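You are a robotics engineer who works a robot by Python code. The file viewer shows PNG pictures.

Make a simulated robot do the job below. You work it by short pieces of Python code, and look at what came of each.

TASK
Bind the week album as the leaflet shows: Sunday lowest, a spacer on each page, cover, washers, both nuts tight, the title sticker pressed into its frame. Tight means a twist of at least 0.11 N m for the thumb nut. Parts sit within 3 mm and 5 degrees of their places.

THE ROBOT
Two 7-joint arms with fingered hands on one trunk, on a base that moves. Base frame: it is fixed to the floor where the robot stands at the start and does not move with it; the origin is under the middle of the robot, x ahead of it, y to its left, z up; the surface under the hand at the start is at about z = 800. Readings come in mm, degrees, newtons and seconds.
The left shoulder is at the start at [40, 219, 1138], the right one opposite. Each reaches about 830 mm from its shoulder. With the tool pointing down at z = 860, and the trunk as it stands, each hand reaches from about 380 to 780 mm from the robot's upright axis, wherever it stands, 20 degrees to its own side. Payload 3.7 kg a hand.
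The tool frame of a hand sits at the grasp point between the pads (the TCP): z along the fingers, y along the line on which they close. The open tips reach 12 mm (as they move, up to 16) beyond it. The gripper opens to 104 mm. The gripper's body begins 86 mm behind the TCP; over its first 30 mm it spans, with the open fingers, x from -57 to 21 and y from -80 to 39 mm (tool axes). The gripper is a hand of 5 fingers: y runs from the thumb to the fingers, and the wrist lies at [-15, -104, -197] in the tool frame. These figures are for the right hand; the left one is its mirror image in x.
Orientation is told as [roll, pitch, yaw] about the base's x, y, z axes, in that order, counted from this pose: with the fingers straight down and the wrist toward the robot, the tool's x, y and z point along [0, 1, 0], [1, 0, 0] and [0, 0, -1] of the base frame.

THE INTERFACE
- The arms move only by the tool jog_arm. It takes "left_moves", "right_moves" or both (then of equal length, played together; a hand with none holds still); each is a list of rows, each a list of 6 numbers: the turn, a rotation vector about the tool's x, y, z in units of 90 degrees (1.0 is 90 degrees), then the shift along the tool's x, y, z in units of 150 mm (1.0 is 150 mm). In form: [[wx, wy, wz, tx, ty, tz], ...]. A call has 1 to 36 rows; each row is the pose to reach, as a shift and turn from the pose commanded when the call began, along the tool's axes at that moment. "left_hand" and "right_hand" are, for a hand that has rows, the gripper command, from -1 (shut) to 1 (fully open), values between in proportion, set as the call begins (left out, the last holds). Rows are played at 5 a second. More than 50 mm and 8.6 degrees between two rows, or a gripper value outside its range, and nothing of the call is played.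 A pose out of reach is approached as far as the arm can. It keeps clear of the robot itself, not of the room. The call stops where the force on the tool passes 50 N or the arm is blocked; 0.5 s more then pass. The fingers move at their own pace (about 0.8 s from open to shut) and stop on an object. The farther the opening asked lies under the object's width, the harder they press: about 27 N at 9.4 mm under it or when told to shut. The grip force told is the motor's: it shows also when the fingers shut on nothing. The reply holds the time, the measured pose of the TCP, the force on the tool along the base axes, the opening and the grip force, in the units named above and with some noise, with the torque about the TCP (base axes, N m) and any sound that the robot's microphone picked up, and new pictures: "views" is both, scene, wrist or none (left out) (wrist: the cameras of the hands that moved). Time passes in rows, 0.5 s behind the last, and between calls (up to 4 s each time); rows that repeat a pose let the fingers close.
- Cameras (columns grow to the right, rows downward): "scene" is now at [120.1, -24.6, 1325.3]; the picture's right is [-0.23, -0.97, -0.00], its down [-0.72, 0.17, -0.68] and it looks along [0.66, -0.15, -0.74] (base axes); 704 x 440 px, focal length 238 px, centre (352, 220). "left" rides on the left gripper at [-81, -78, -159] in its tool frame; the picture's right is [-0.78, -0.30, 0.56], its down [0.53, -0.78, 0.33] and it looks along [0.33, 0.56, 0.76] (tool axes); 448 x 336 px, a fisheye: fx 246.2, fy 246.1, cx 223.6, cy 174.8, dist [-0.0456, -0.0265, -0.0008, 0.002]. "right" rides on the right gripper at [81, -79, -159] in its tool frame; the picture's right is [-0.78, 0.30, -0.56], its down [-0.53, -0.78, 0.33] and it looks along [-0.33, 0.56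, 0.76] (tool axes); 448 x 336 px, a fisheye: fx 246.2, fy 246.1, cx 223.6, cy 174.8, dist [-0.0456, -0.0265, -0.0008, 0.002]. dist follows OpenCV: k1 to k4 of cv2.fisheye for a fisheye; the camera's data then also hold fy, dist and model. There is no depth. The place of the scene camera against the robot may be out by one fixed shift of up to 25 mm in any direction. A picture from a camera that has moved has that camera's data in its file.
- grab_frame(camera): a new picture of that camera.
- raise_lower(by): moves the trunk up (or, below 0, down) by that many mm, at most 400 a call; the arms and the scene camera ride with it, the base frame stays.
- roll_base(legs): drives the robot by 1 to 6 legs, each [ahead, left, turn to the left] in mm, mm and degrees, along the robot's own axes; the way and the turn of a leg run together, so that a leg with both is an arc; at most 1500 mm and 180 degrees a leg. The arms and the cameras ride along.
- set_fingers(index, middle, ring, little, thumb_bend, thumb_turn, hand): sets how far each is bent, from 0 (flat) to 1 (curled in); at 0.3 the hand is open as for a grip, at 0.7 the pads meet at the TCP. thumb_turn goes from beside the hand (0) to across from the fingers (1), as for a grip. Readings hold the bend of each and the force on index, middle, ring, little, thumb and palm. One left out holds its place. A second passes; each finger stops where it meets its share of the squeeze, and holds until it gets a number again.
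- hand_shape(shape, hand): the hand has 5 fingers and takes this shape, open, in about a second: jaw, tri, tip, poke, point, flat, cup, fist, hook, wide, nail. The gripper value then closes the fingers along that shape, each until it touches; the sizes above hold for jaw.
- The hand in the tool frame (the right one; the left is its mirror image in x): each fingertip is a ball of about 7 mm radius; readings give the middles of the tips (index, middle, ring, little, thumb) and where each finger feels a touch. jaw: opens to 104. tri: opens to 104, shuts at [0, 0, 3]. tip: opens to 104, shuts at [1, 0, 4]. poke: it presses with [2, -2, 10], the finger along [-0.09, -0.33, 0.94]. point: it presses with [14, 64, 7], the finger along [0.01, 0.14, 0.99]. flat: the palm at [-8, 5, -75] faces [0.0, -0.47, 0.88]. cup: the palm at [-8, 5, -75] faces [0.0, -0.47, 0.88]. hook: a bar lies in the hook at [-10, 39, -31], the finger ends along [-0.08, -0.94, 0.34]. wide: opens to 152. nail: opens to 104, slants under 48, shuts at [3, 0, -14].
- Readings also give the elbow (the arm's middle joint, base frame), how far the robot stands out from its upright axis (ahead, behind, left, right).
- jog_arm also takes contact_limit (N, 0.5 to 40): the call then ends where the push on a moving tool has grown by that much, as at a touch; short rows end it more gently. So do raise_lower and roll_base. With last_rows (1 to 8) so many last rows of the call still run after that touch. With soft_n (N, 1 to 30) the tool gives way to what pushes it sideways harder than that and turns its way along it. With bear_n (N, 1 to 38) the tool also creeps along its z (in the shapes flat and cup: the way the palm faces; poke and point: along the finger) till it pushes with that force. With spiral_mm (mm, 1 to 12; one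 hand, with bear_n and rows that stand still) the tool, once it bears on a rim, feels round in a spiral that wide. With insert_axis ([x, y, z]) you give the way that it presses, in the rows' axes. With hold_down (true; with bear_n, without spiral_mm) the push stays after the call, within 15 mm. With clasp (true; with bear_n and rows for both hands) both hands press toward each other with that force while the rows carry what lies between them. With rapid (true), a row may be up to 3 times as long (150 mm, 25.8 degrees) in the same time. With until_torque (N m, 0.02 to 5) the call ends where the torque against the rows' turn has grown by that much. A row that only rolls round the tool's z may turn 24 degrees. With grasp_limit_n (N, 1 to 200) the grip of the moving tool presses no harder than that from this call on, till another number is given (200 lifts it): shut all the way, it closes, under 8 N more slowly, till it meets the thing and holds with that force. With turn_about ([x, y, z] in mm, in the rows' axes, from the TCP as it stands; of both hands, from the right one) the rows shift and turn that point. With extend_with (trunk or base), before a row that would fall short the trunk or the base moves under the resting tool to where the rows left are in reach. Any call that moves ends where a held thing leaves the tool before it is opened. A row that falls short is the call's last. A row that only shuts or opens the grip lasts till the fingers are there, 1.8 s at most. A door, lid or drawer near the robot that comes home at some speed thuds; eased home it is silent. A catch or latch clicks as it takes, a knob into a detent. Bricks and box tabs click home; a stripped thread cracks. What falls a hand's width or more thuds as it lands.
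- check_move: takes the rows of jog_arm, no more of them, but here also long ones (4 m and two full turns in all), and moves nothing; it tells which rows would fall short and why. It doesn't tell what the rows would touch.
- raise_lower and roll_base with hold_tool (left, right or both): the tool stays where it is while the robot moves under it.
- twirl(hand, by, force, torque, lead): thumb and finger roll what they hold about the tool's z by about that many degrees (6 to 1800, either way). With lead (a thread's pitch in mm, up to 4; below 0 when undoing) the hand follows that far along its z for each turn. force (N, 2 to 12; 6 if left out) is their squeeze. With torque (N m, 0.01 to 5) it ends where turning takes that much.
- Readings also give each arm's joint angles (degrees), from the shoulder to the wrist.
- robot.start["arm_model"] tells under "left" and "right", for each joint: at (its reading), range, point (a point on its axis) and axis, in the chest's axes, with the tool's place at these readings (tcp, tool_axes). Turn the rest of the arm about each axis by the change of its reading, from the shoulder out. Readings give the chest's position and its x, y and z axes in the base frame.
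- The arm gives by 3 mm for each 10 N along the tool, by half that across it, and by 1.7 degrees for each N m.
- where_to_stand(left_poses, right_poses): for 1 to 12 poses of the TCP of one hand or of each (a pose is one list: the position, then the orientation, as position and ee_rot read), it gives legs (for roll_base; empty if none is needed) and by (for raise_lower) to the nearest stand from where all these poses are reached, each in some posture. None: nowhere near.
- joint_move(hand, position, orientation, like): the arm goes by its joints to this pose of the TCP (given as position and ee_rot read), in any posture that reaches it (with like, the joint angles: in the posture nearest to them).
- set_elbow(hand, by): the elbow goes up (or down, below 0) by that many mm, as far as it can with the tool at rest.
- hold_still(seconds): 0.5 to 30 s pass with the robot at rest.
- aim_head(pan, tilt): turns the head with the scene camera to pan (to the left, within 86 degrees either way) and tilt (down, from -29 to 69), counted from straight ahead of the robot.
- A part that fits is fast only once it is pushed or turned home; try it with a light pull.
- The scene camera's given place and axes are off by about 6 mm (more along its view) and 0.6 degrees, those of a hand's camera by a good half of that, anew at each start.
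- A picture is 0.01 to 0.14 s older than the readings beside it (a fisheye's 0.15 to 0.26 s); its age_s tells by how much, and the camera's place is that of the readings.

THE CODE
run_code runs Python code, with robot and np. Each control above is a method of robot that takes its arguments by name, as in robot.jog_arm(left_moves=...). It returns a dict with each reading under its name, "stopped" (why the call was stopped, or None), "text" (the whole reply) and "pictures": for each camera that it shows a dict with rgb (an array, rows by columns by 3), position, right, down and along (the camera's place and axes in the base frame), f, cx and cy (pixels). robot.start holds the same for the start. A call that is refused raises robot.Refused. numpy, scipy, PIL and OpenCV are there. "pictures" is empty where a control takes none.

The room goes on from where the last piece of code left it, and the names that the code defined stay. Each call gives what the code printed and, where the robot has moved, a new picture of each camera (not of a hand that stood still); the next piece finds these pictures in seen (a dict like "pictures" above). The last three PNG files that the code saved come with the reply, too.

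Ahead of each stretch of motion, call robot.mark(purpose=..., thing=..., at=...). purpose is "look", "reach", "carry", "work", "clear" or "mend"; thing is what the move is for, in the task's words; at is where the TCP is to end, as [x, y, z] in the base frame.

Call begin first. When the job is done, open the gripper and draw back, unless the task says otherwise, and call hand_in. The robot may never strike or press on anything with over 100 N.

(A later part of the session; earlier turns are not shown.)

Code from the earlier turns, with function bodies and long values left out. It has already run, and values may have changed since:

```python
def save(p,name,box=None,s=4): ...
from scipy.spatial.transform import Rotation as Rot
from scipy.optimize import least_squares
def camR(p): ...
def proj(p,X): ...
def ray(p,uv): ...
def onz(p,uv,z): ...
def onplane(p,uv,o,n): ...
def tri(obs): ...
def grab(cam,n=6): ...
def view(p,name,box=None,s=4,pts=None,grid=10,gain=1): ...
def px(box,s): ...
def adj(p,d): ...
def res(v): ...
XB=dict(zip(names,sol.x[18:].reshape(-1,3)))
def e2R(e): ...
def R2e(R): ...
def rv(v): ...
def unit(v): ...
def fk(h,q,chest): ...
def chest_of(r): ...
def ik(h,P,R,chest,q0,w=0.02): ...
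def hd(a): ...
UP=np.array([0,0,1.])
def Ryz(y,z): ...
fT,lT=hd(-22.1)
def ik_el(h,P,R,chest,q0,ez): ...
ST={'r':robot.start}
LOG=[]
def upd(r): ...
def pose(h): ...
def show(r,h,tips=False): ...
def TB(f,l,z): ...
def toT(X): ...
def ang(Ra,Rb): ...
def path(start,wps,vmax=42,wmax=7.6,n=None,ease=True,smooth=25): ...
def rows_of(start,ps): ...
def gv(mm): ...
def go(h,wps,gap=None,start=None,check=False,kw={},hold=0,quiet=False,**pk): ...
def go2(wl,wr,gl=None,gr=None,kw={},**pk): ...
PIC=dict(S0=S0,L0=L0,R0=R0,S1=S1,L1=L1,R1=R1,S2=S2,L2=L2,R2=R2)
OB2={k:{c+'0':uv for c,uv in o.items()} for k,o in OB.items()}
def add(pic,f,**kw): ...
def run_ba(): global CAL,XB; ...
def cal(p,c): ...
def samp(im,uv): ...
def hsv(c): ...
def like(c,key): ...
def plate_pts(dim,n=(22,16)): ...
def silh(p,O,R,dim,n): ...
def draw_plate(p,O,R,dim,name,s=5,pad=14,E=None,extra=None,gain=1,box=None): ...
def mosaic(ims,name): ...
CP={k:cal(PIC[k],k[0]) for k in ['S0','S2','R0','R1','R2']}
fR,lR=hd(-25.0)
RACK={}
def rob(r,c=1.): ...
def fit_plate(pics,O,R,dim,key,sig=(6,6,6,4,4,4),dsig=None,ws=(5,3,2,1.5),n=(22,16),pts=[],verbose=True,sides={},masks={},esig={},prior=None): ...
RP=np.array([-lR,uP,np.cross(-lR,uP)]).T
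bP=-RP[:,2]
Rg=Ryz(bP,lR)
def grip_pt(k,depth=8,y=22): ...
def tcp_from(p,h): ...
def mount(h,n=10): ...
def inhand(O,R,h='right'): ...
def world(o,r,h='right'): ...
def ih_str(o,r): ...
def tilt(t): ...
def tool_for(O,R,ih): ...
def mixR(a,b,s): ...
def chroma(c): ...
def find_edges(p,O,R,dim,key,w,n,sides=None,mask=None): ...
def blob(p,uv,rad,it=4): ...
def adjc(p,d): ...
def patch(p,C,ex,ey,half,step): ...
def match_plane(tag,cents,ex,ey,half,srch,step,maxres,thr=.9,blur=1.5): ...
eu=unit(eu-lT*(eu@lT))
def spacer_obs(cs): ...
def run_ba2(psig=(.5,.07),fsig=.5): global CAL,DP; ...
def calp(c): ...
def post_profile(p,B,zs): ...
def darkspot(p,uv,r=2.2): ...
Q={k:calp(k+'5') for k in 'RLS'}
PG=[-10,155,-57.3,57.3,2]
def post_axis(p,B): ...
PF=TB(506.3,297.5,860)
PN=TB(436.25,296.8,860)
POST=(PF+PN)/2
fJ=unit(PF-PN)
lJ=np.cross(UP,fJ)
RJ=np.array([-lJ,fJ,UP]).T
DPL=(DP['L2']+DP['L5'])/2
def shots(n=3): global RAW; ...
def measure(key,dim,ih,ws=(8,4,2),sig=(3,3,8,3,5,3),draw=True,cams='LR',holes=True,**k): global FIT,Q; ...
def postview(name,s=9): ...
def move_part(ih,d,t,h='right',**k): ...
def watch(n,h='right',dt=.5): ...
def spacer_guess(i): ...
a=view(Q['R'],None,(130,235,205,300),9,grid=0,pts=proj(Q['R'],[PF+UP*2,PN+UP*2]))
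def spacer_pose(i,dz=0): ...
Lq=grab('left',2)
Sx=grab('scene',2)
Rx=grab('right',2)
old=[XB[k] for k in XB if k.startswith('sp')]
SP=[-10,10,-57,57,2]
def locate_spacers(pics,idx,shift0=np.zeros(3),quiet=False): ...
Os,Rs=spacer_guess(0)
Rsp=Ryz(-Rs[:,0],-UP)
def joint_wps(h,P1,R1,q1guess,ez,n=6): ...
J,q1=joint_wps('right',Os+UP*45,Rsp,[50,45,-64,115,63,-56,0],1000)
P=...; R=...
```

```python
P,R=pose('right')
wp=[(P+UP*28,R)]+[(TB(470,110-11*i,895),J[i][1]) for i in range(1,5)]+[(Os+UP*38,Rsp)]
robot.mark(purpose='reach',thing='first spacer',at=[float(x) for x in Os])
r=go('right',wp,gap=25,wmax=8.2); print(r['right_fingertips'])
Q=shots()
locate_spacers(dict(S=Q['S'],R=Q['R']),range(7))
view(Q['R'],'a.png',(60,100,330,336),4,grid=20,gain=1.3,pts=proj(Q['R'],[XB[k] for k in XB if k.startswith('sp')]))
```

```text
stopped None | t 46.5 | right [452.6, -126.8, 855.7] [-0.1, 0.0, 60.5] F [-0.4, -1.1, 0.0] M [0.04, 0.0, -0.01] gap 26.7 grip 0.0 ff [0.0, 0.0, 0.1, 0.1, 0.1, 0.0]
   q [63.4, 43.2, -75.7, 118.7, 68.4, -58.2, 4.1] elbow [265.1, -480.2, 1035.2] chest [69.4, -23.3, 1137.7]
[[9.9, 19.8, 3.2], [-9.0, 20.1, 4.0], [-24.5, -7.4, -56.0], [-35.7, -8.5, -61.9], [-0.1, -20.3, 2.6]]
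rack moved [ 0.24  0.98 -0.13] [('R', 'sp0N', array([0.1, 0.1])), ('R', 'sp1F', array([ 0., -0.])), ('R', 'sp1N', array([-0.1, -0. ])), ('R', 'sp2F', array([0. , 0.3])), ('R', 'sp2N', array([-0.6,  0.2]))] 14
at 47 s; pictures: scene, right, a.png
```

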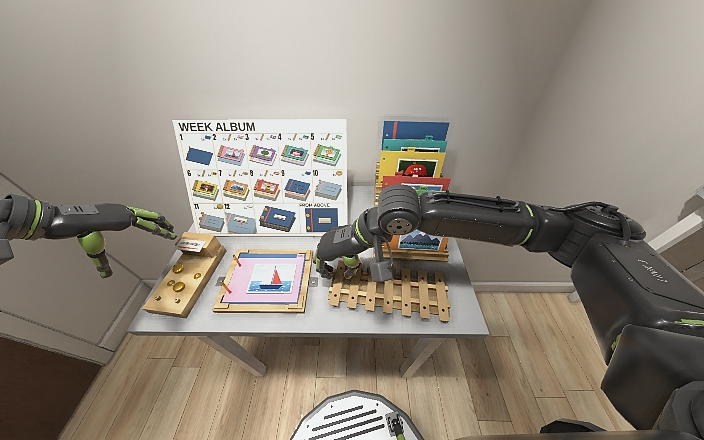

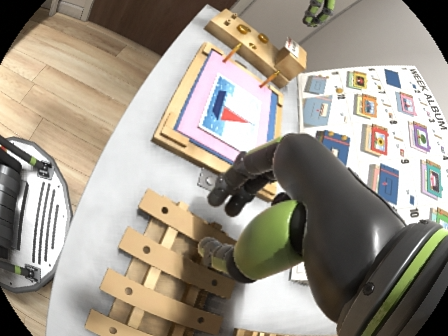

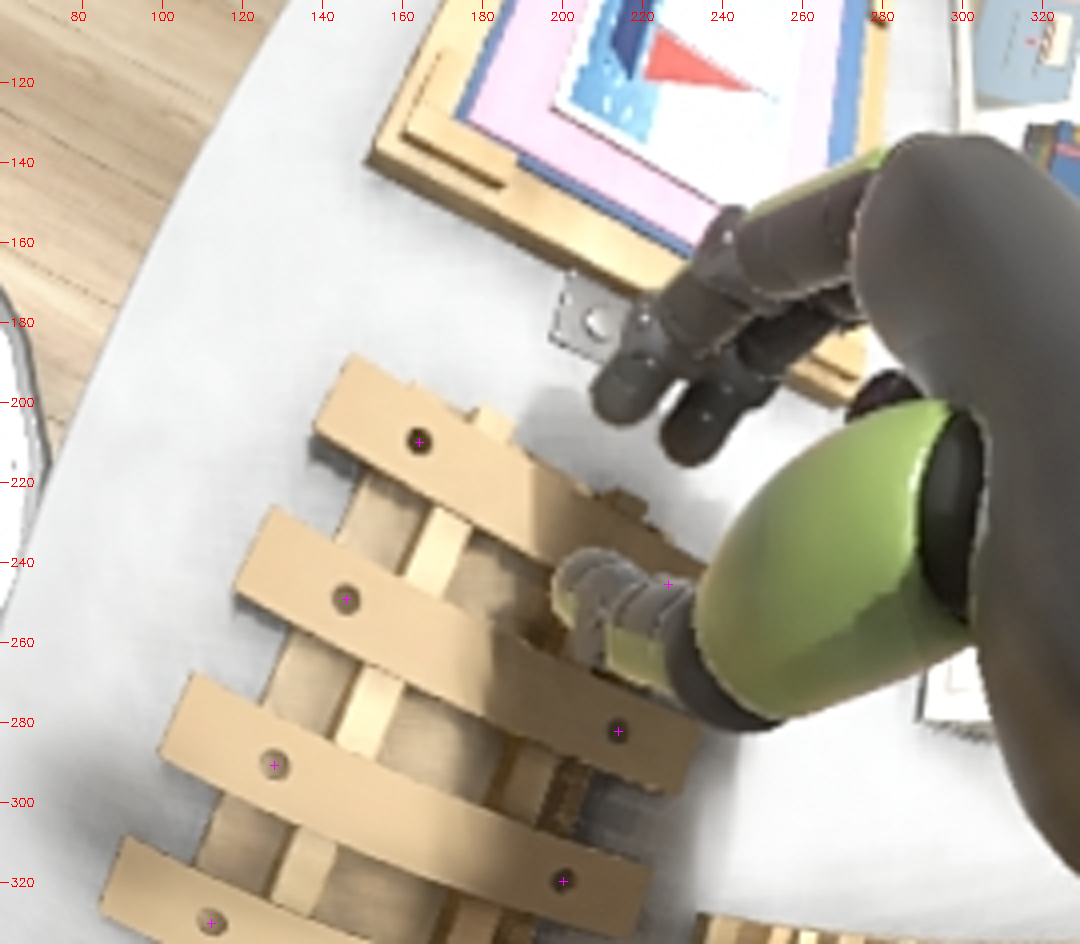

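```python
PIC['R7']=RAW['R']
Os,Rs=spacer_guess(0); Rsp=Ryz(-Rs[:,0],-UP)
f=px((60,100),4)
for nm,pp in [('near rail',[(440,508),(471,524),(435,596),(403,580),(372,665),(404,681),(372,760),(336,742),(478,407),(516,425)]),('far rail',[(520,752),(556,768),(545,828),(505,812),(612,488),(648,505)])]:
    print(nm,((onz(Q['R'],[f(*q) for q in pp],816)-Os)@Rs)[:,:2].round(1).tolist())
P,R=pose('right'); tips=np.array(ST['r']['right_fingertips'])
view(Q['R'],'a.png',(150,170,260,290),8,grid=0,gain=1.6,pts=proj(Q['R'],[P+R@tips[i] for i in (0,1,4)]+[Os+Rs@[x,y,-1.3] for x in (-17,-12,12,20,28) for y in (-16,16)]))
```

```text
near rail [[10.5, -24.2], [10.1, -16.3], [28.7, -17.3], [29.0, -25.2], [48.8, -24.0], [48.8, -16.3], [67.7, -16.1], [67.5, -24.6], [-15.2, -25.9], [-16.4, -15.9]]
far rail [[52.5, 14.4], [52.7, 24.0], [67.0, 26.7], [66.8, 16.1], [-15.4, 12.6], [-16.4, 23.3]]
at 47 s; pictures: a.png
```

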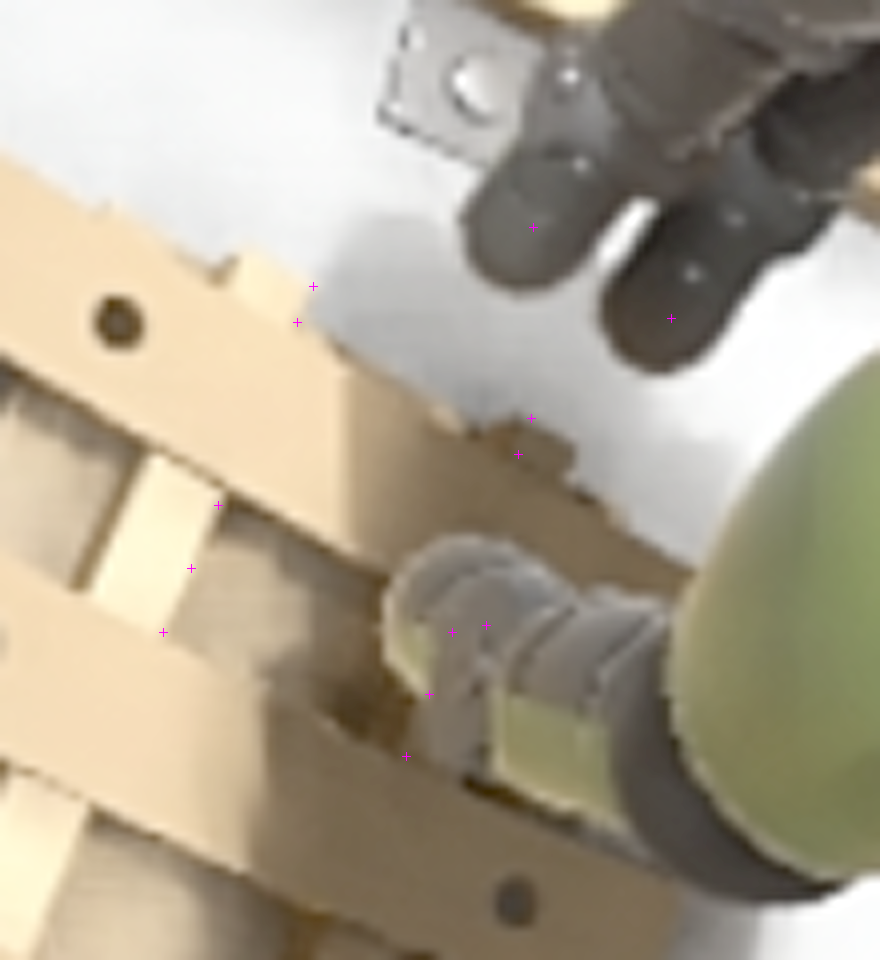

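```python
def spacer_grip(i):
    Os,Rs=spacer_guess(i); G=Os+Rs@[-.5,41.5,0]; G[2]=820.4; return G,Ryz(-Rs[:,0],-UP)
G,Rsp=spacer_grip(0)
robot.mark(purpose='reach',thing='first spacer',at=[float(x) for x in G])
r=go('right',[(G+UP*16,Rsp)],vmax=18)
r=go('right',[(G,Rsp)],vmax=5,kw=dict(contact_limit=3))
print(toT(G),toT(pose('right')[0]),r['right_touch'])
if not r['stopped']:
    r=upd(robot.jog_arm(right_moves=[[0]*6],right_hand=-1,grasp_limit_n=8)); show(r,'right',True); print(r['right_touch'])
Q=shots(); view(Q['R'],'a.png',(100,150,290,300),5,grid=20,gain=1.4,pts=proj(Q['R'],[XB[k] for k in XB if k.startswith('sp')]))
```

```text
stopped None | t 47.8 | right [487.9, -144.3, 836.0] [0.1, 0.1, 60.4] F [-0.1, 0.0, 0.1] M [0.01, -0.03, -0.02] gap 26.7 grip 0.0 ff [0.0, 0.0, 0.0, 0.0, 0.0, 0.0]
   q [62.7, 42.1, -75.5, 109.2, 73.0, -55.3, -5.5] elbow [268.1, -474.6, 1029.3] chest [69.6, -23.4, 1137.7]
stopped None | t 49.1 | right [488.7, -144.7, 820.3] [0.0, 0.1, 60.4] F [0.1, -0.4, 0.3] M [0.0, 0.03, 0.02] gap 26.7 grip 0.1 ff [0.0, 0.0, 0.1, 0.0, 0.1, 0.0]
   q [61.1, 41.9, -76.1, 108.0, 71.9, -53.8, -6.5] elbow [264.8, -473.3, 1023.3] chest [69.5, -23.3, 1137.7]
Traceback (most recent call last):
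  File "code41", line 8, in <module>
    print(toT(G),toT(pose('right')[0]),r['right_touch'])
                                       ~^^^^^^^^^^^^^^^
KeyError: 'right_touch'
at 49 s; pictures: scene, right
```

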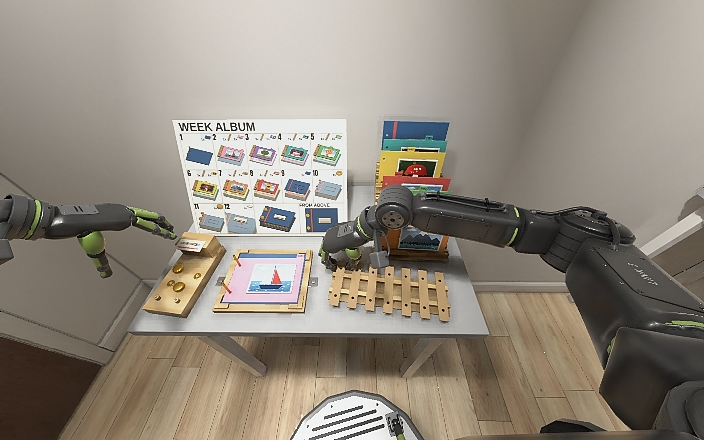

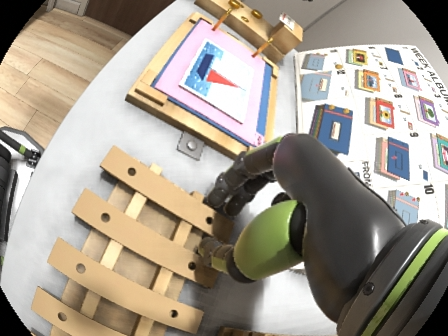

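```python
print(toT(G),toT(pose('right')[0]))
Q=shots(2); PIC['R8']=RAW['R']; locate_spacers(dict(R=Q['R']),range(7))
r=upd(robot.jog_arm(right_moves=[[0]*6],right_hand=-1,grasp_limit_n=8)); show(r,'right',True); print(r.get('right_touch'))
IHs=inhand(*spacer_guess(0)); print(IHs[0])
Q=shots(2); a=view(Q['R'],None,(95,135,260,280),4,grid=0,gain=1.4,pts=proj(Q['R'],[XB[k] for k in XB if k.startswith('sp')]))
robot.mark(purpose='carry',thing='first spacer',at=[float(x) for x in POST+fJ*41.5])
P,R=pose('right'); r=go('right',[(P+UP*25,R)],vmax=10); print(r['right_fingertips'],r.get('right_touch'))
Q=shots(2); b=view(Q['R'],None,(95,135,260,280),4,grid=0,gain=1.4,pts=proj(Q['R'],[world(*IHs)[0]+world(*IHs)[1]@[0,y,0] for y in (35,-35)]))
mosaic([a,b],'a.png')
```

```text
[507.67  49.67 820.4 ] [507.23  49.79 820.3 ]
rack moved [-1.03 -0.14 -0.07] [('R', 'sp0F', array([-1.3, -0.1])), ('R', 'sp0N', array([ 0.3, -0.2])), ('R', 'sp1F', array([-0.1, -1.9])), ('R', 'sp1N', array([0. , 0.2])), ('R', 'sp2F', array([-0.3,  0.2])), ('R', 'sp2N', array([-0. ,  0.7])), ('R', 'sp3N', array([ 0.2, -0.1]))] 7
stopped None | t 50.0 | right [488.6, -144.6, 820.4] [0.0, 0.1, 60.4] F [-1.0, 1.1, -0.1] M [-0.05, -0.03, 0.04] gap 17.2 grip 7.6 ff [1.9, 1.3, 0.0, 0.1, 3.0, 0.1]
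   q [61.1, 41.9, -76.1, 108.0, 71.9, -53.8, -6.5] elbow [264.8, -473.3, 1023.3] chest [69.5, -23.3, 1137.7]
   tips [[9.3, 14.5, 4.0], [-9.5, 14.6, 4.0], [-24.5, -7.4, -56.0], [-35.9, -8.1, -63.3], [0.3, -18.1, 3.3]] bend [0.64, 0.64, 0.96, 0.97, 0.62, 1.0]
[[8.0, 8.2, 3.9], [-8.9, 9.6, 4.3], None, None, [0.1, -10.3, 2.6]]
[41.58 -1.31  3.13]
stopped None | t 51.4 | right [490.7, -145.5, 843.7] [0.0, 0.1, 60.4] F [-0.2, -0.5, -0.5] M [-0.02, 0.02, -0.01] gap 16.4 grip 8.1 ff [4.1, 3.5, 0.0, 0.1, 7.6, 0.0]
   q [63.3, 42.2, -74.7, 109.6, 73.7, -56.4, -5.3] elbow [267.6, -475.4, 1033.7] chest [69.6, -23.3, 1137.7]
[[8.1, 14.2, 4.0], [-8.8, 13.9, 3.6], [-25.0, -5.2, -65.2], [-36.7, -6.5, -70.2], [0.5, -16.1, 2.9]] [[7.9, 9.2, 4.8], [-9.2, 9.1, 3.5], None, None, [-0.4, -10.2, 3.3]]
at 51 s; pictures: scene, right, a.png
```

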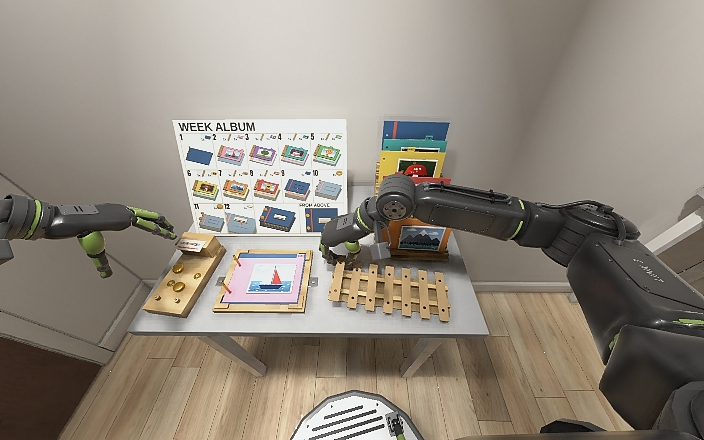

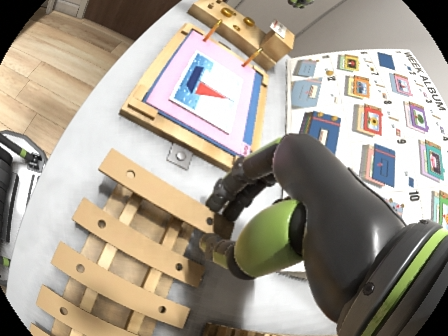

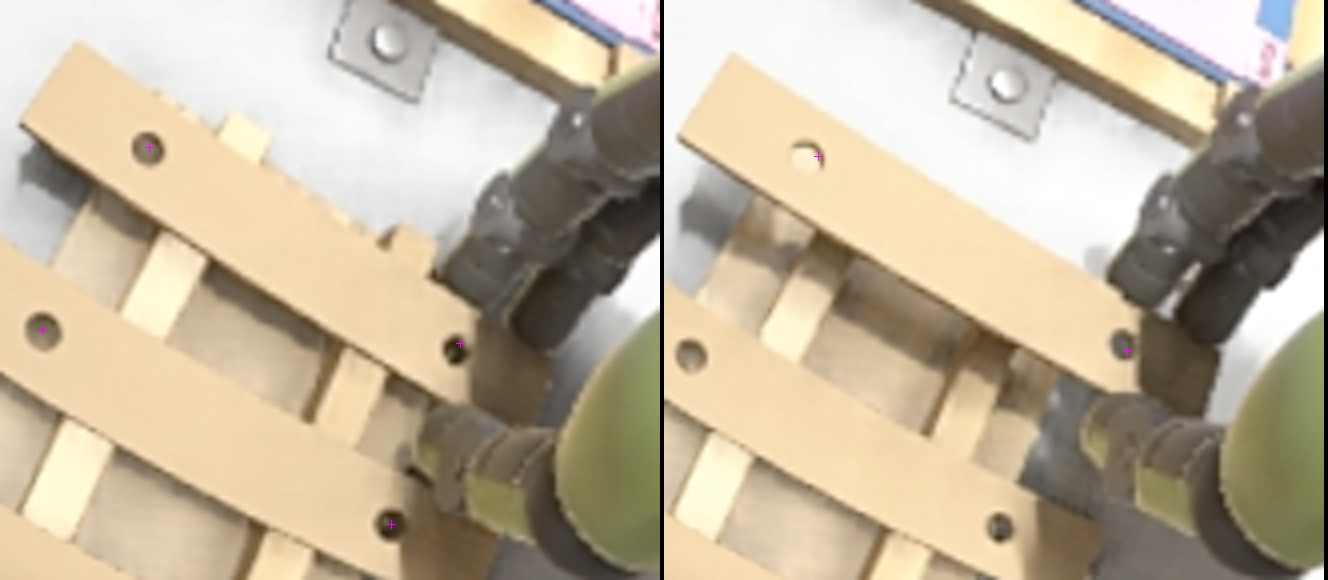

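```python
RNS=np.array([[0,-1,0],[-1,0,0],[0,0,-1]],float).T   # spacer axes in tool frame
def ring_edges(p,C,R,r0,w=1.6,n=20):
    im=p['rgb'].astype(np.float32); out=[]
    for a in np.linspace(0,2*np.pi,n,endpoint=False):
        d=np.array([np.cos(a),np.sin(a),0]); u=proj(p,C+R@d*r0)[0]; t=unit(proj(p,C+R@(d*r0+[-d[1]*.1,d[0]*.1,0]))[0]-u); nn=np.array([t[1],-t[0]])
        if nn@(u-proj(p,C)[0])<0: nn=-nn
        ts=np.arange(-w-1,w+1.01,.25); c=samp(im,u+ts[:,None]*nn); g=np.linalg.norm(c[4:]-c[:-4],axis=1); j=g.argmax()
        if 0<j<len(g)-1 and g[j]>14:
            o=ts[j+2]+.25*.5*(g[j-1]-g[j+1])/(g[j-1]-2*g[j]+g[j+1]); out.append((d,u+o*nn,nn))
    return out
def spacer_fit(ih,ws=(5,2.5),draw=True,hl=True):
    global Q,FIT
    Q=shots(); pics=dict(R=Q['R'],L=Q['L']); O,R=world(*ih)
    O,R,dim,E=fit_plate(pics,O,R,SP,'sp',sig=(1.5,1.5,1.5,3,3,3),ws=ws,n=(6,24),verbose=False)
    RE=[(c,y,e) for c in 'RL' for y in ((35,-35) if c=='R' else (-35,)) for e in ring_edges(pics[c],O+R@[0,y,0],R,3.0)] if hl else []
    def pri(O,R): return [float(rob((proj(pics[c],O+R@([0,y,0]+e[0]*3.0))[0]-e[1])@e[2]/.5)) for c,y,e in RE]
    O,R,dim,E=fit_plate(pics,O,R,SP,'sp',sig=(2,2,2,3,3,3),ws=(1.5,),n=(6,24),prior=pri); FIT=(O,R,dim,E)
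    ih=inhand(O,R); print('in hand',ih[0],np.degrees(Rot.from_matrix(ih[1]@RNS.T).as_rotvec()),'ring',len(RE),np.abs(pri(O,R)).mean() if RE else '')
    print('vs posts (x right,y far,z) F',RJ.T@(O+R@[0,35,0]-PF),'N',RJ.T@(O+R@[0,-35,0]-PN),'rot',np.degrees(Rot.from_matrix(RJ.T@R).as_rotvec()))
    if draw: mosaic([draw_plate(Q[c],O,R,dim,None,E=E[c],s=s,extra=[PF,PN],pad=16,gain=1.2) for c,s in (('L',6),('R',4))],'a.png')
    return ih
P,R=pose('right'); Pt,Rt=tool_for(POST+UP*12,RJ,IHs)
r=go('right',[(P+UP*45+lJ*40,mixR(R,Rt,.3)),(Pt+UP*14-lJ*15,Rt),(Pt,Rt)],vmax=36,smooth=14)
IHs=spacer_fit(IHs)
```

```text
stopped None | t 53.9 | right [586.2, 83.7, 878.8] [0.0, -0.2, 68.8] F [0.1, 0.3, 0.0] M [0.02, 0.0, -0.01] gap 16.4 grip 8.1 ff [4.1, 3.4, 0.0, 0.0, 7.5, 0.0]
   q [75.3, -2.5, -78.9, 65.2, 79.6, -57.6, -13.5] elbow [386.2, -257.9, 1061.3] chest [71.0, -21.8, 1137.5]
fit sp  R:-,21(0.2),6(0.1),21(0.0) L:1(0.1),21(0.1),5(-1.1),20(0.3)
in hand [43.15 -1.99  3.18] [ 9.21 -1.2  -0.97] ring 44 0.8966190031898311
vs posts (x right,y far,z) F [ 0.84 -2.81 16.3 ] N [ 2.53 -2.72 14.93] rot [ 1.23 -9.01  1.29]
at 54 s; pictures: scene, right, a.png
```

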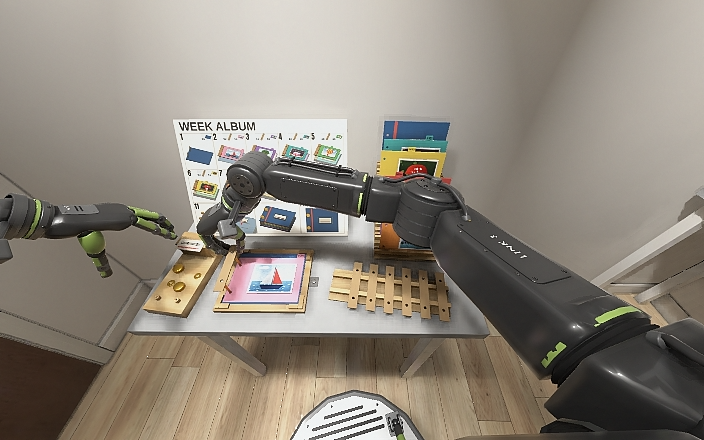

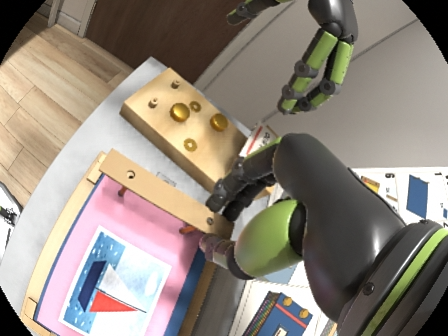

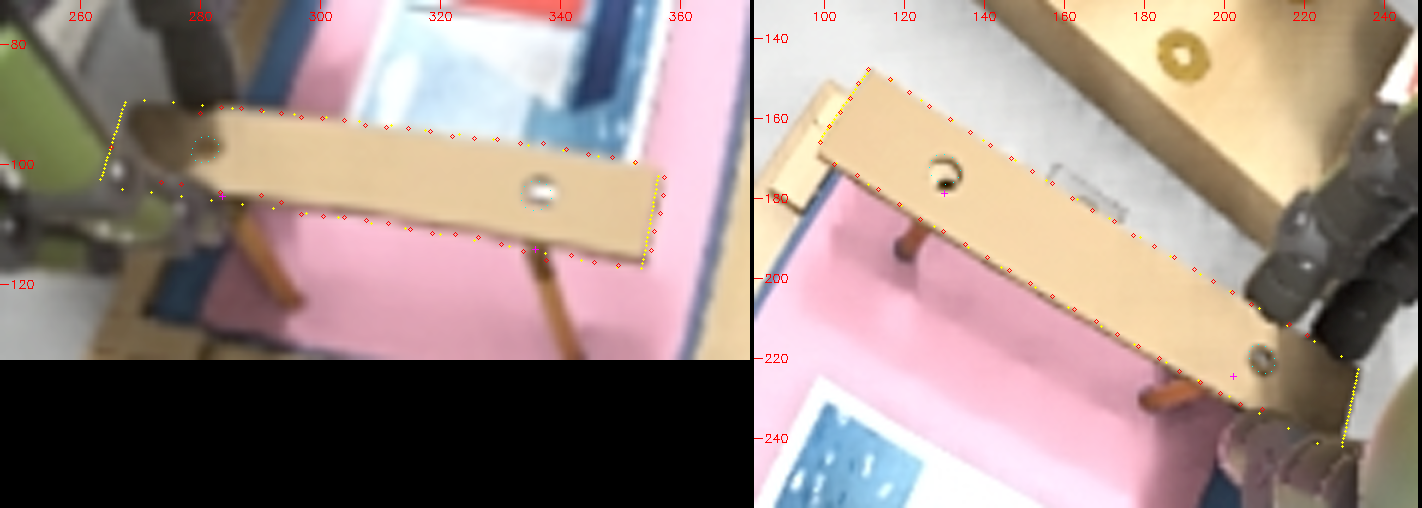

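```python
PIC['R9']=RAW['R']; PIC['L9']=RAW['L']
R8c=cal(PIC['R8'],'R'); R7c=cal(PIC['R7'],'R')
for i in (0,1,2):
    O,R,dim,E=fit_plate(dict(A=R7c,B=R8c,C=calp('R5') if False else R8c),*spacer_guess(i),SP,'sp',sig=(1,1,1,.1,.1,.5),dsig=[2,2,2,2,.01],ws=(2,1.5),n=(6,24)); print(toT(O),dim)
Lc=adjc(cal(Lq,'L'),DPL)
Op,Rp_,dim,E=fit_plate(dict(L=Lc,A=R7c,B=R8c),np.r_[POST[:2],818],RJ,PG,'pi',sig=(1,1,3,.2,.2,1),ws=(3,1.5)); print('page',RJ.T@(Op-POST),np.degrees(Rot.from_matrix(RJ.T@Rp_).as_rotvec()))
for nm,p in [('Lold',Lc),('L',Q['L']),('R',Q['R']),('R7',R7c),('R8',R8c)]:
    O,R,dim,E=fit_plate({nm:p},Op,Rp_,PG,'pi',sig=(2,2,.01,.01,.01,.5),ws=(3,1.5)); print(nm,RJ.T@(O-Op),np.degrees(Rot.from_matrix(RJ.T@R).as_rotvec()))
for c in 'RL':
    print(c,[(y,np.mean([np.linalg.norm(onplane(Q[c],e[1],FIT[0],FIT[1][:,2])[0]-(FIT[0]+FIT[1]@[0,y,0])) for e in ring_edges(Q[c],FIT[0]+FIT[1]@[0,y,0],FIT[1],3.0)]).round(2)) for y in (35,-35)])
```

```text
fit sp  A:-,15(0.5),6(0.4),16(-0.4) B:-,21(-0.1),6(-0.1),19(0.2) C:-,21(-0.1),6(-0.1),19(0.2)
[465.64  54.16 817.05] [-10.02   9.32 -57.37  57.     2.  ]
fit sp  A:5(-0.2),23(0.7),6(0.3),16(-0.8) B:1(1.4),22(-0.1),6(-0.1),18(0.1) C:1(1.4),22(-0.1),6(-0.1),18(0.1)
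[460.72  15.4  817.84] [ -9.61   9.63 -57.31  57.48   2.  ]
fit sp  A:4(-1.0),22(0.5),6(0.1),23(-0.6) B:5(0.0),24(-0.1),6(-0.0),23(0.2) C:5(0.0),24(-0.1),6(-0.0),23(0.2)
[455.42 -23.23 818.52] [ -9.93   9.61 -56.99  56.38   2.  ]
fit pi  L:18(0.2),16(0.3),22(-0.1),16(0.3) A:2(-0.7),10(2.1),22(0.2),13(-0.2) B:-,-,1(-0.2),8(0.6)
page [ -0.53  -0.47 -42.76] [-0.13  0.35  0.26]
fit pi  Lold:18(0.0),16(0.4),22(0.0),15(0.2)
Lold [ 0.21 -0.19 -0.  ] [-0.13  0.35  0.25]
fit pi  L:10(-0.1),16(0.3),22(-0.0),14(0.2)
L [ 0.89  0.06 -0.01] [-0.13  0.35  0.23]
fit pi  R:11(0.0),-,4(0.1),12(-0.1)
R [-0.61  0.28  0.  ] [-0.13  0.35  0.45]
fit pi  R7:3(-0.5),10(0.2),22(-0.0),13(0.7)
R7 [-2.51  0.48  0.01] [-0.13  0.35  0.1 ]
fit pi  R8:-,9(1.4),22(0.0),9(0.6)
R8 [ 0.98 -0.49 -0.01] [-0.13  0.35  0.05]
R [(35, np.float64(3.11)), (-35, np.float64(2.78))]
L [(35, np.float64(3.09)), (-35, np.float64(2.28))]
at 54 s; pictures: none, as the robot has not moved
```

```python
SP=[-9.8,9.8,-57.2,57.2,2]
O,R=FIT[:2]
for c in 'RL':
    o,r_,_,_=fit_plate({c:Q[c]},O,R,SP,'sp',sig=(3,3,1,3,8,3),ws=(2,1.5),n=(6,24)); print(c,RJ.T@(o-POST),np.degrees(Rot.from_matrix(RJ.T@r_).as_rotvec()))
r=go('right',[tool_for(POST+UP*11,tilt(4),IHs),tool_for(POST+UP*6,tilt(4),IHs)],vmax=3,wmax=2,smooth=1)
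IHs=spacer_fit(IHs,ws=(3,2))
```

```text
fit sp  R:-,21(0.1),6(0.0),22(-0.0)
R [ 1.71 -2.45 15.59] [ 0.63 -8.14  1.61]
fit sp  L:1(-0.1),21(0.0),5(-0.1),21(0.1)
L [ 1.64 -3.77 15.75] [ 1.93 -9.2   2.03]
stopped None | t 55.2 | right [588.0, 84.8, 867.2] [1.0, -5.1, 67.5] F [-0.2, -0.7, 0.1] M [0.02, -0.01, 0.0] gap 16.4 grip 7.7 ff [4.1, 3.5, 0.0, 0.0, 7.5, 0.0]
   q [74.0, 0.4, -81.4, 67.2, 81.9, -50.1, -13.5] elbow [380.2, -269.6, 1054.4] chest [70.3, -22.4, 1139.8]
fit sp  R:-,20(0.1),6(0.1),21(-0.0) L:-,21(-0.1),5(-0.9),19(0.1)
in hand [41.03 -3.6   2.85] [ 6.99 -0.98 -1.04] ring 51 0.9162441588151214
vs posts (x right,y far,z) F [0.39 0.5  4.76] N [0.55 0.55 4.74] rot [ 0.01 -1.88  0.13]
at 55 s; pictures: scene, right, a.png
```

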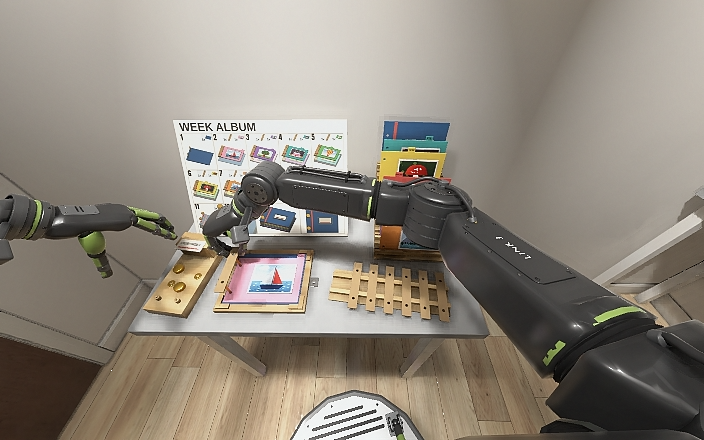

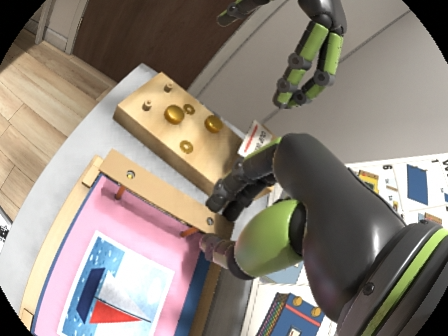

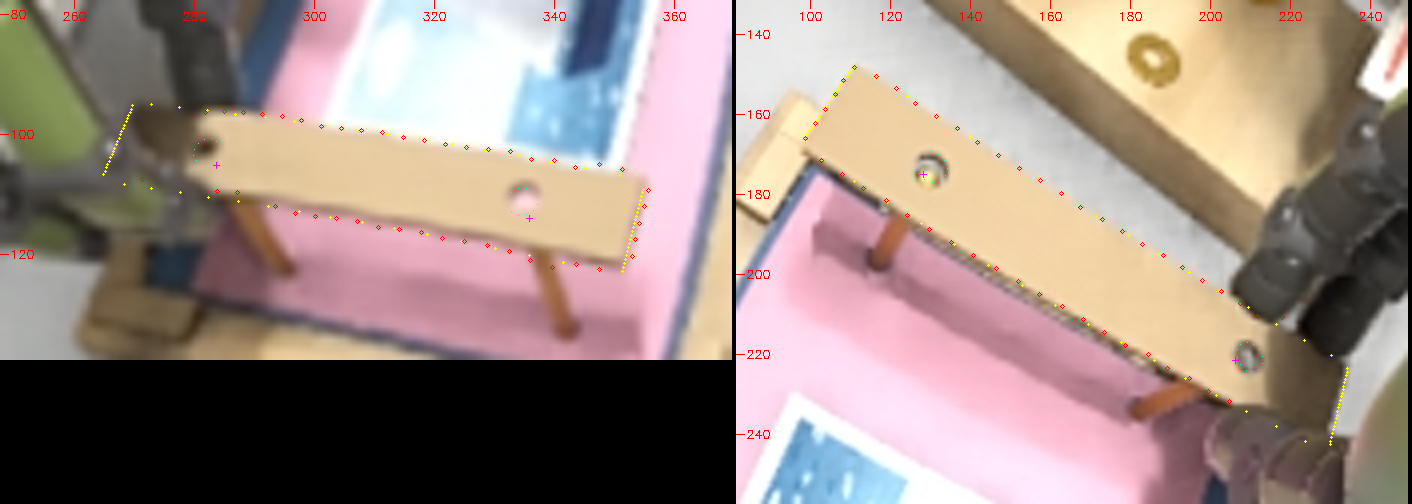

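```python
r=go('right',[tool_for(POST+UP*3,tilt(1.5),IHs),tool_for(POST+UP*-14,tilt(1.5),IHs)],vmax=4,wmax=2,smooth=1,kw=dict(contact_limit=3)); print(r['right_fingertips'])
IHs=spacer_fit(IHs,ws=(3,2),hl=False)
```

```text
stopped None | t 57.0 | right [588.4, 84.4, 848.5] [1.0, -5.4, 67.2] F [0.1, -0.5, -0.4] M [-0.02, 0.01, -0.04] gap 16.4 grip 7.9 ff [4.2, 3.5, 0.0, 0.0, 7.5, 0.0]
   q [71.9, 0.2, -81.9, 66.3, 80.8, -48.3, -14.3] elbow [377.4, -270.0, 1043.9] chest [70.3, -22.4, 1139.8]
[[8.1, 14.2, 4.0], [-8.8, 13.9, 3.6], [-25.1, -4.0, -65.7], [-36.7, -6.5, -70.2], [0.5, -16.1, 2.9]]
fit sp  R:-,20(0.2),6(0.1),20(0.2) L:1(1.2),22(0.3),6(-0.5),21(0.3)
in hand [42.49 -3.45  2.56] [ 2.68 -1.16 -1.28] ring 0 
vs posts (x right,y far,z) F [  0.31  -0.46 -13.47] N [  0.33  -0.4  -13.79] rot [0.26 2.73 0.03]
at 57 s; pictures: scene, right, a.png
```

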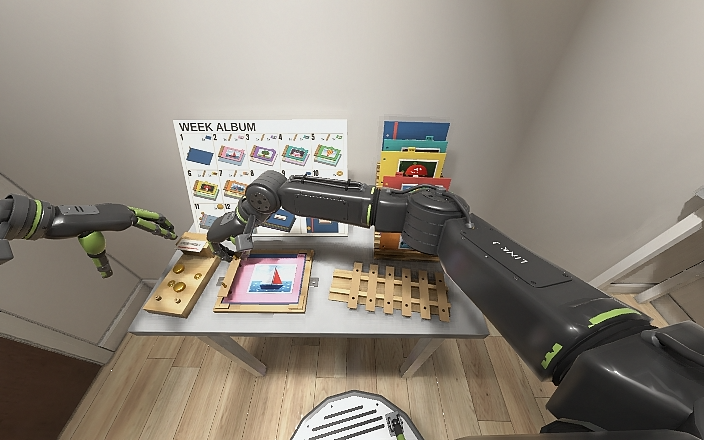

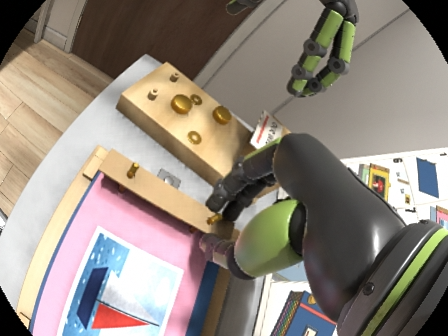

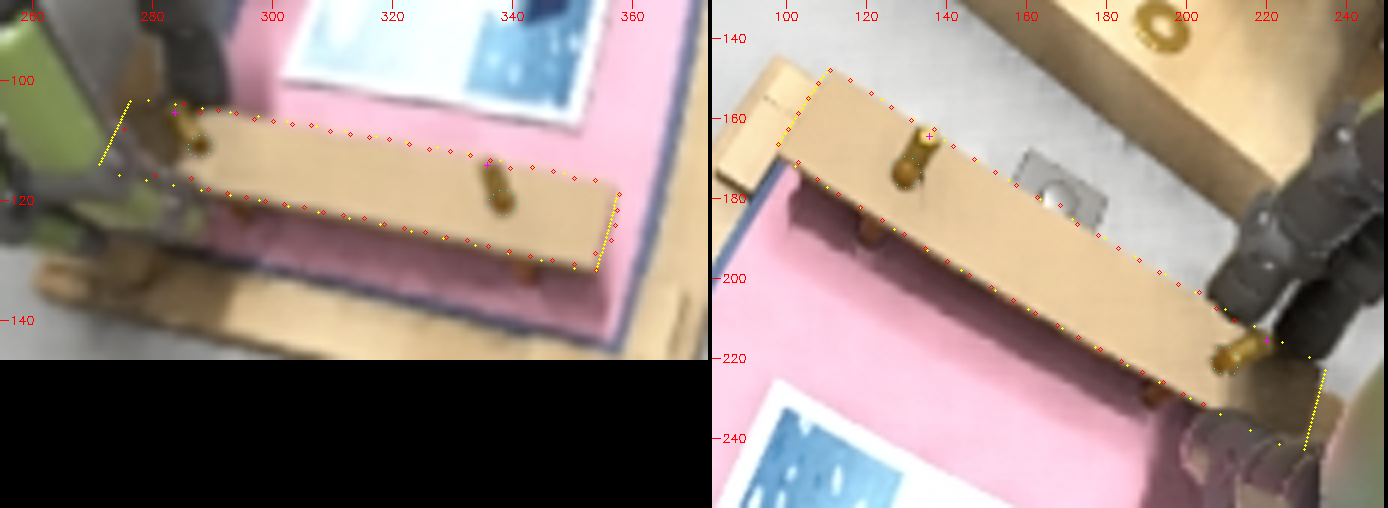

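```python
P,R=pose('right')
r=go('right',[(P-UP*19,R)],vmax=5,kw=dict(contact_limit=2.5)); print(r.get('right_touch'))
P,R=pose('right')
robot.mark(purpose='clear',thing='first spacer',at=[float(x) for x in P+UP*55])
def release_up(h,gap,dz=52,wait=2):
    P,R=pose(h); rows=[[0.]*6]*wait+rows_of((P,R),path((P,R),[(P+UP*dz,R)],vmax=22))
    r=upd(robot.jog_arm(**{h+'_moves':rows,h+'_hand':gv(gap)})); show(r,h); return r
r=release_up('right',26)
Q=shots(2); a=postview(None,7)
mosaic([a,view(Q['R'],None,(60,130,260,280),3,grid=0)],'a.png')
# coarse clearance model
HS=np.array([[9,15,3,7],[-9,15,3,7],[0,-15,3,7],[9,28,-20,9],[-9,28,-20,9],[10,42,-44,9],[-10,42,-44,9],[8,28,-88,14],[-20,28,-88,14],[-44,24,-90,14],[-28,14,-36,10],[-45,8,-42,10],[0,-25,-25,10],[0,-35,-60,13],[0,-45,-100,22],[-15,-20,-115,40],[-15,-60,-150,40],[-15,-104,-197,50],[81,-79,-159,28]],float)
def boxd(X,C,R,half):
    d=np.abs((X-C)@R)-half; return np.linalg.norm(np.maximum(d,0),axis=1)+np.minimum(d.max(1),0)
RT=np.array([fT,lT,UP]).T
LEFT_IN=['or','pu','gr','re','ye','te','co']
def obstacles():
    ob={'table':(TB(597,115,780),RT,[243,376,20]),'wall':(TB(892,0,1000),RT,[50,2000,1000]),'jig':(TB(477,225,810),RT,[78,97,11]),'posts':(POST-UP*20,RJ,[3,38,22]),'tray':(TB(480,412,811),RT,[92,46,12]),'block':(TB(545,405,845),RT,[27,42,24])}
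    ob['leaflet']=(XB['leaf_BR']+lT*205+eu*152,np.array([lT,eu,np.cross(lT,eu)]).T,[205,152,3])
    Os,Rs=spacer_guess(3); ob['sprack']=(np.r_[Os[:2],809],Rs,[135,57,9])
    for k in LEFT_IN:
        O,R,d=RACK[k][:3]; ob[k]=(O+R@[(d[0]+d[1])/2,5,-1],R,[(d[1]-d[0])/2,d[3]+5,2]); ob['step'+k]=(np.r_[(O+R@[72,-57,0])[:2],800],np.array([fR,lR,UP]).T,[17,94,O[2]-57+14-800])
    for k in ['pi','pu','gr','re','ye','te','or']:
        if k not in LEFT_IN: O,R=RACK[k][:2]; ob['step'+k]=(np.r_[(O+R@[72,-57,0])[:2],800],np.array([fR,lR,UP]).T,[17,94,O[2]-57+14-800])
    return ob
def clear(h,wps,part=None,start=None,skip=(),**pk):
    ps=path(start or pose(h),wps,**pk); ob=obstacles(); best={}; S=HS*([1,1,1,1] if h=='right' else [-1,1,1,1])
    if part is not None:
        A=plate_pts(part[1],(6,5))[0]; S=np.r_[S,np.c_[A@part[0][1].T+part[0][0],np.ones(len(A))]]
    for i,(P,R) in enumerate(ps):
        X=S[:,:3]@R.T+P
        for k,(C,Rb,half) in ob.items():
            if k in skip: continue
            d=boxd(X,C,Rb,np.array(half))-S[:,3]
            if d.min()<best.get(k,(25,))[0]: best[k]=(round(float(d.min()),1),i,int(d.argmin()))
    print(len(ps),'rows; clearance (mm,row,point):',best)
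RACK['co']=fit_plate(CP,RACK['co'][0],RP,[-12,158,-62,71.5,2.5],'co',sig=(3,3,3,.7,.4,.2),pts=[(c,(0,35,0),uv,.35) for c,uv in OB2['co_h1'].items() if c in CP],sides={c:(0,1,3) for c in CP},ws=(2,1.5),verbose=False)
def to_page(k):
    G=grip_pt(k,6.5); P,R=pose('right'); fG=G@fT
    return [(TB(490,200,935),mixR(R,Rg,.2)),(TB(470,-150,965),mixR(R,Rg,.7)),(TB(min(fG-40,540),-285,max(G[2]+15,945)),mixR(R,Rg,.95)),(G-lR*62+UP*3,Rg),(G-lR*24,Rg)]
wp=to_page('pu'); clear('right',wp); go('right',wp,check=True)
```

```text
stopped stopped in row 6 (right hand): the force on the tool changed by as much as was asked; the commanded pose now lies on the row's line, as far along as the tool got | t 59.0 | right [587.6, 83.7, 830.3] [1.0, -5.3, 67.3] F [0.0, -1.7, 1.2] M [-0.01, 0.01, 0.01] gap 17.6 grip 8.3 ff [3.6, 4.0, 0.0, 0.1, 9.0, 0.0]
   q [70.1, -0.2, -82.2, 64.8, 80.3, -47.1, -15.9] elbow [375.6, -269.2, 1030.5] chest [70.1, -22.5, 1139.8]
[[9.5, 9.6, 3.8], [-8.4, 8.4, 3.0], None, None, [0.9, -11.2, 3.7]]
stopped None | t 61.4 | right [587.6, 83.2, 882.0] [1.0, -5.4, 67.2] F [-0.7, 0.4, 0.2] M [0.03, 0.0, -0.01] gap 25.6 grip 0.1 ff [0.0, 0.0, 0.0, 0.1, 0.1, 0.1]
   q [74.5, 0.7, -79.6, 68.4, 81.0, -51.7, -12.3] elbow [382.3, -276.3, 1057.2] chest [70.3, -22.4, 1139.8]
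20 rows; clearance (mm,row,point): {'posts': (20.5, 0, 0), 'or': (13.1, 19, 2), 'pu': (12.0, 19, 2), 'gr': (12.6, 19, 1)}
20 every row is in reach
right fingertips at the last pose, as now bent (base frame): [[484.0, -442.0, 907.0], [482.0, -440.0, 889.0], [430.0, -482.0, 877.0], [425.0, -487.0, 867.0], [446.0, -425.0, 905.0]]
at 61 s; pictures: scene, right, a.png
```

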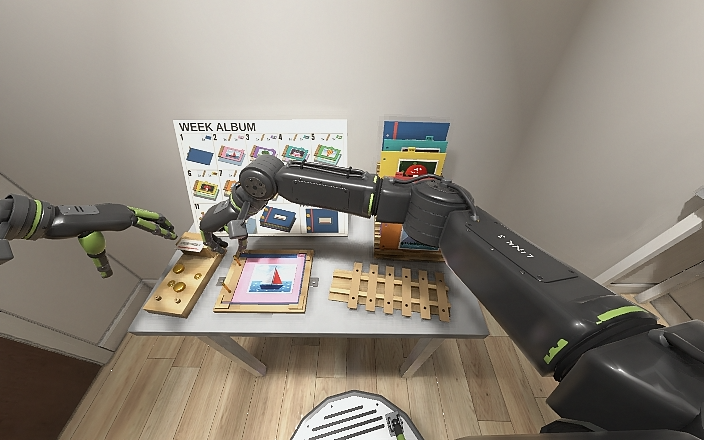

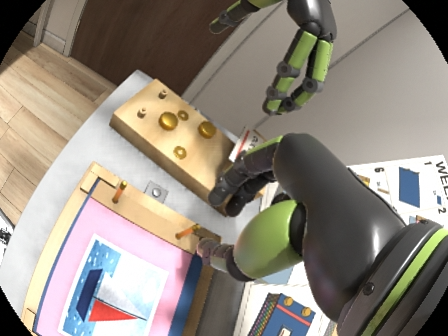

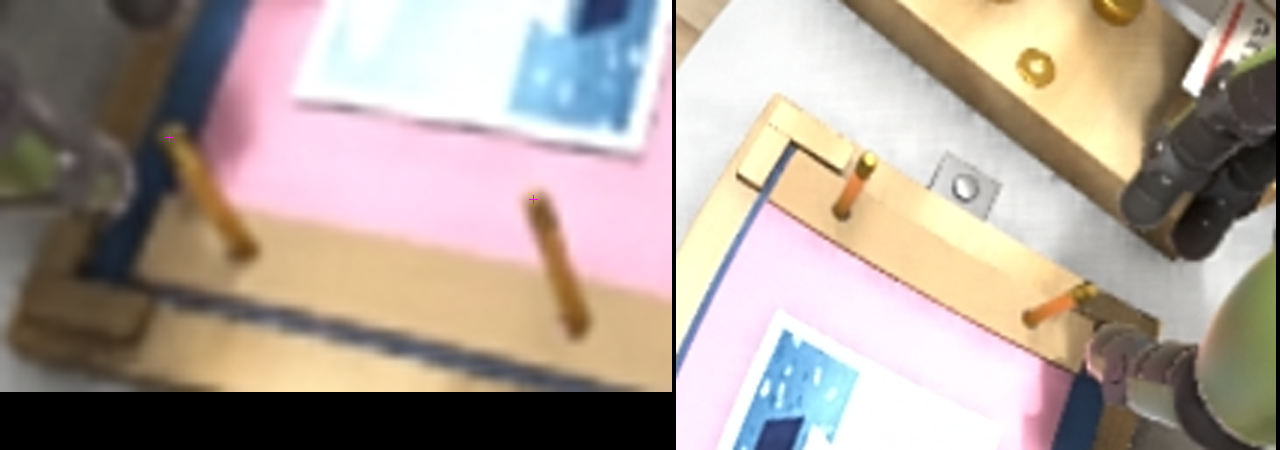

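```python
def grip_pt(k,depth=7,y=22): O,R=RACK[k][:2]; return O+R@[RACK[k][2][1]-depth,y,-1]-bP*.2
DAY=dict(pu='Saturday page',te='Friday page',gr='Thursday page',ye='Wednesday page',re='Monday page',co='cover'); DAY['or']='Tuesday page'
def approach_page(k,wp=None):
    global Q
    G=grip_pt(k); robot.mark(purpose='reach',thing=DAY[k],at=[float(x) for x in G])
    r=go('right',wp or to_page(k),gap=11)
    Q=shots(2); O0,R0_,d=RACK[k][:3]
    pics=dict(R=Q['R'],S=Q['S'],R1=calp('R1'),R0=calp('R0'))
    O,R,d,E=fit_plate(pics,O0,R0_,d,k,sig=(2,2,2,.7,.5,.2),sides={c:(0,1,3) for c in pics},ws=(3,1.5),esig=dict(S=1.,R0=1.,R1=1.))
    RACK[k]=(O,R,d,E); G2=grip_pt(k); P,Rt=pose('right'); print('grip point moved',toT(G2-G),'to go (tool)',Rt.T@(G2-P))
    view(Q['R'],'a.png',(130,150,290,290),4,grid=0,gain=1.4,pts=proj(Q['R'],[O+R@[d[1],y,-1] for y in (-30,0,22,40,d[3])]+[P+Rt@t for t in np.array(r['right_fingertips'])[[0,1,4]]]))
def grip_page(k):
    G=grip_pt(k); r=go('right',[(G,Rg)],vmax=6,kw=dict(contact_limit=4)); print(r.get('right_touch'))
    if r['stopped']: return False
    r=upd(robot.jog_arm(right_moves=[[0]*6]*2,right_hand=-1,grasp_limit_n=12)); show(r,'right',True); print(r.get('right_touch'))
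    return True
approach_page('pu')
```

```text
stopped None | t 67.3 | right [460.9, -434.9, 900.4] [90.2, 8.4, -24.8] F [0.4, 0.9, 0.9] M [0.0, 0.03, 0.0] gap 10.7 grip 0.0 ff [0.1, 0.0, 0.1, 0.0, 0.1, 0.1]
   q [-15.8, 48.4, 13.1, 92.6, 137.2, -43.2, 5.9] elbow [3.6, -480.6, 935.4] chest [69.1, -25.4, 1139.9]
fit pu  R:20(0.3),4(0.3),-,9(-0.2) S:20(-0.6),5(-0.3),-,5(-0.2) R1:19(-0.6),10(-0.1),-,10(0.3) R0:19(-0.8),8(0.1),-,8(0.3)
grip point moved [-0.82  0.23 -1.66] to go (tool) [ 0.32  1.42 23.45]
at 67 s; pictures: scene, right, a.png
```

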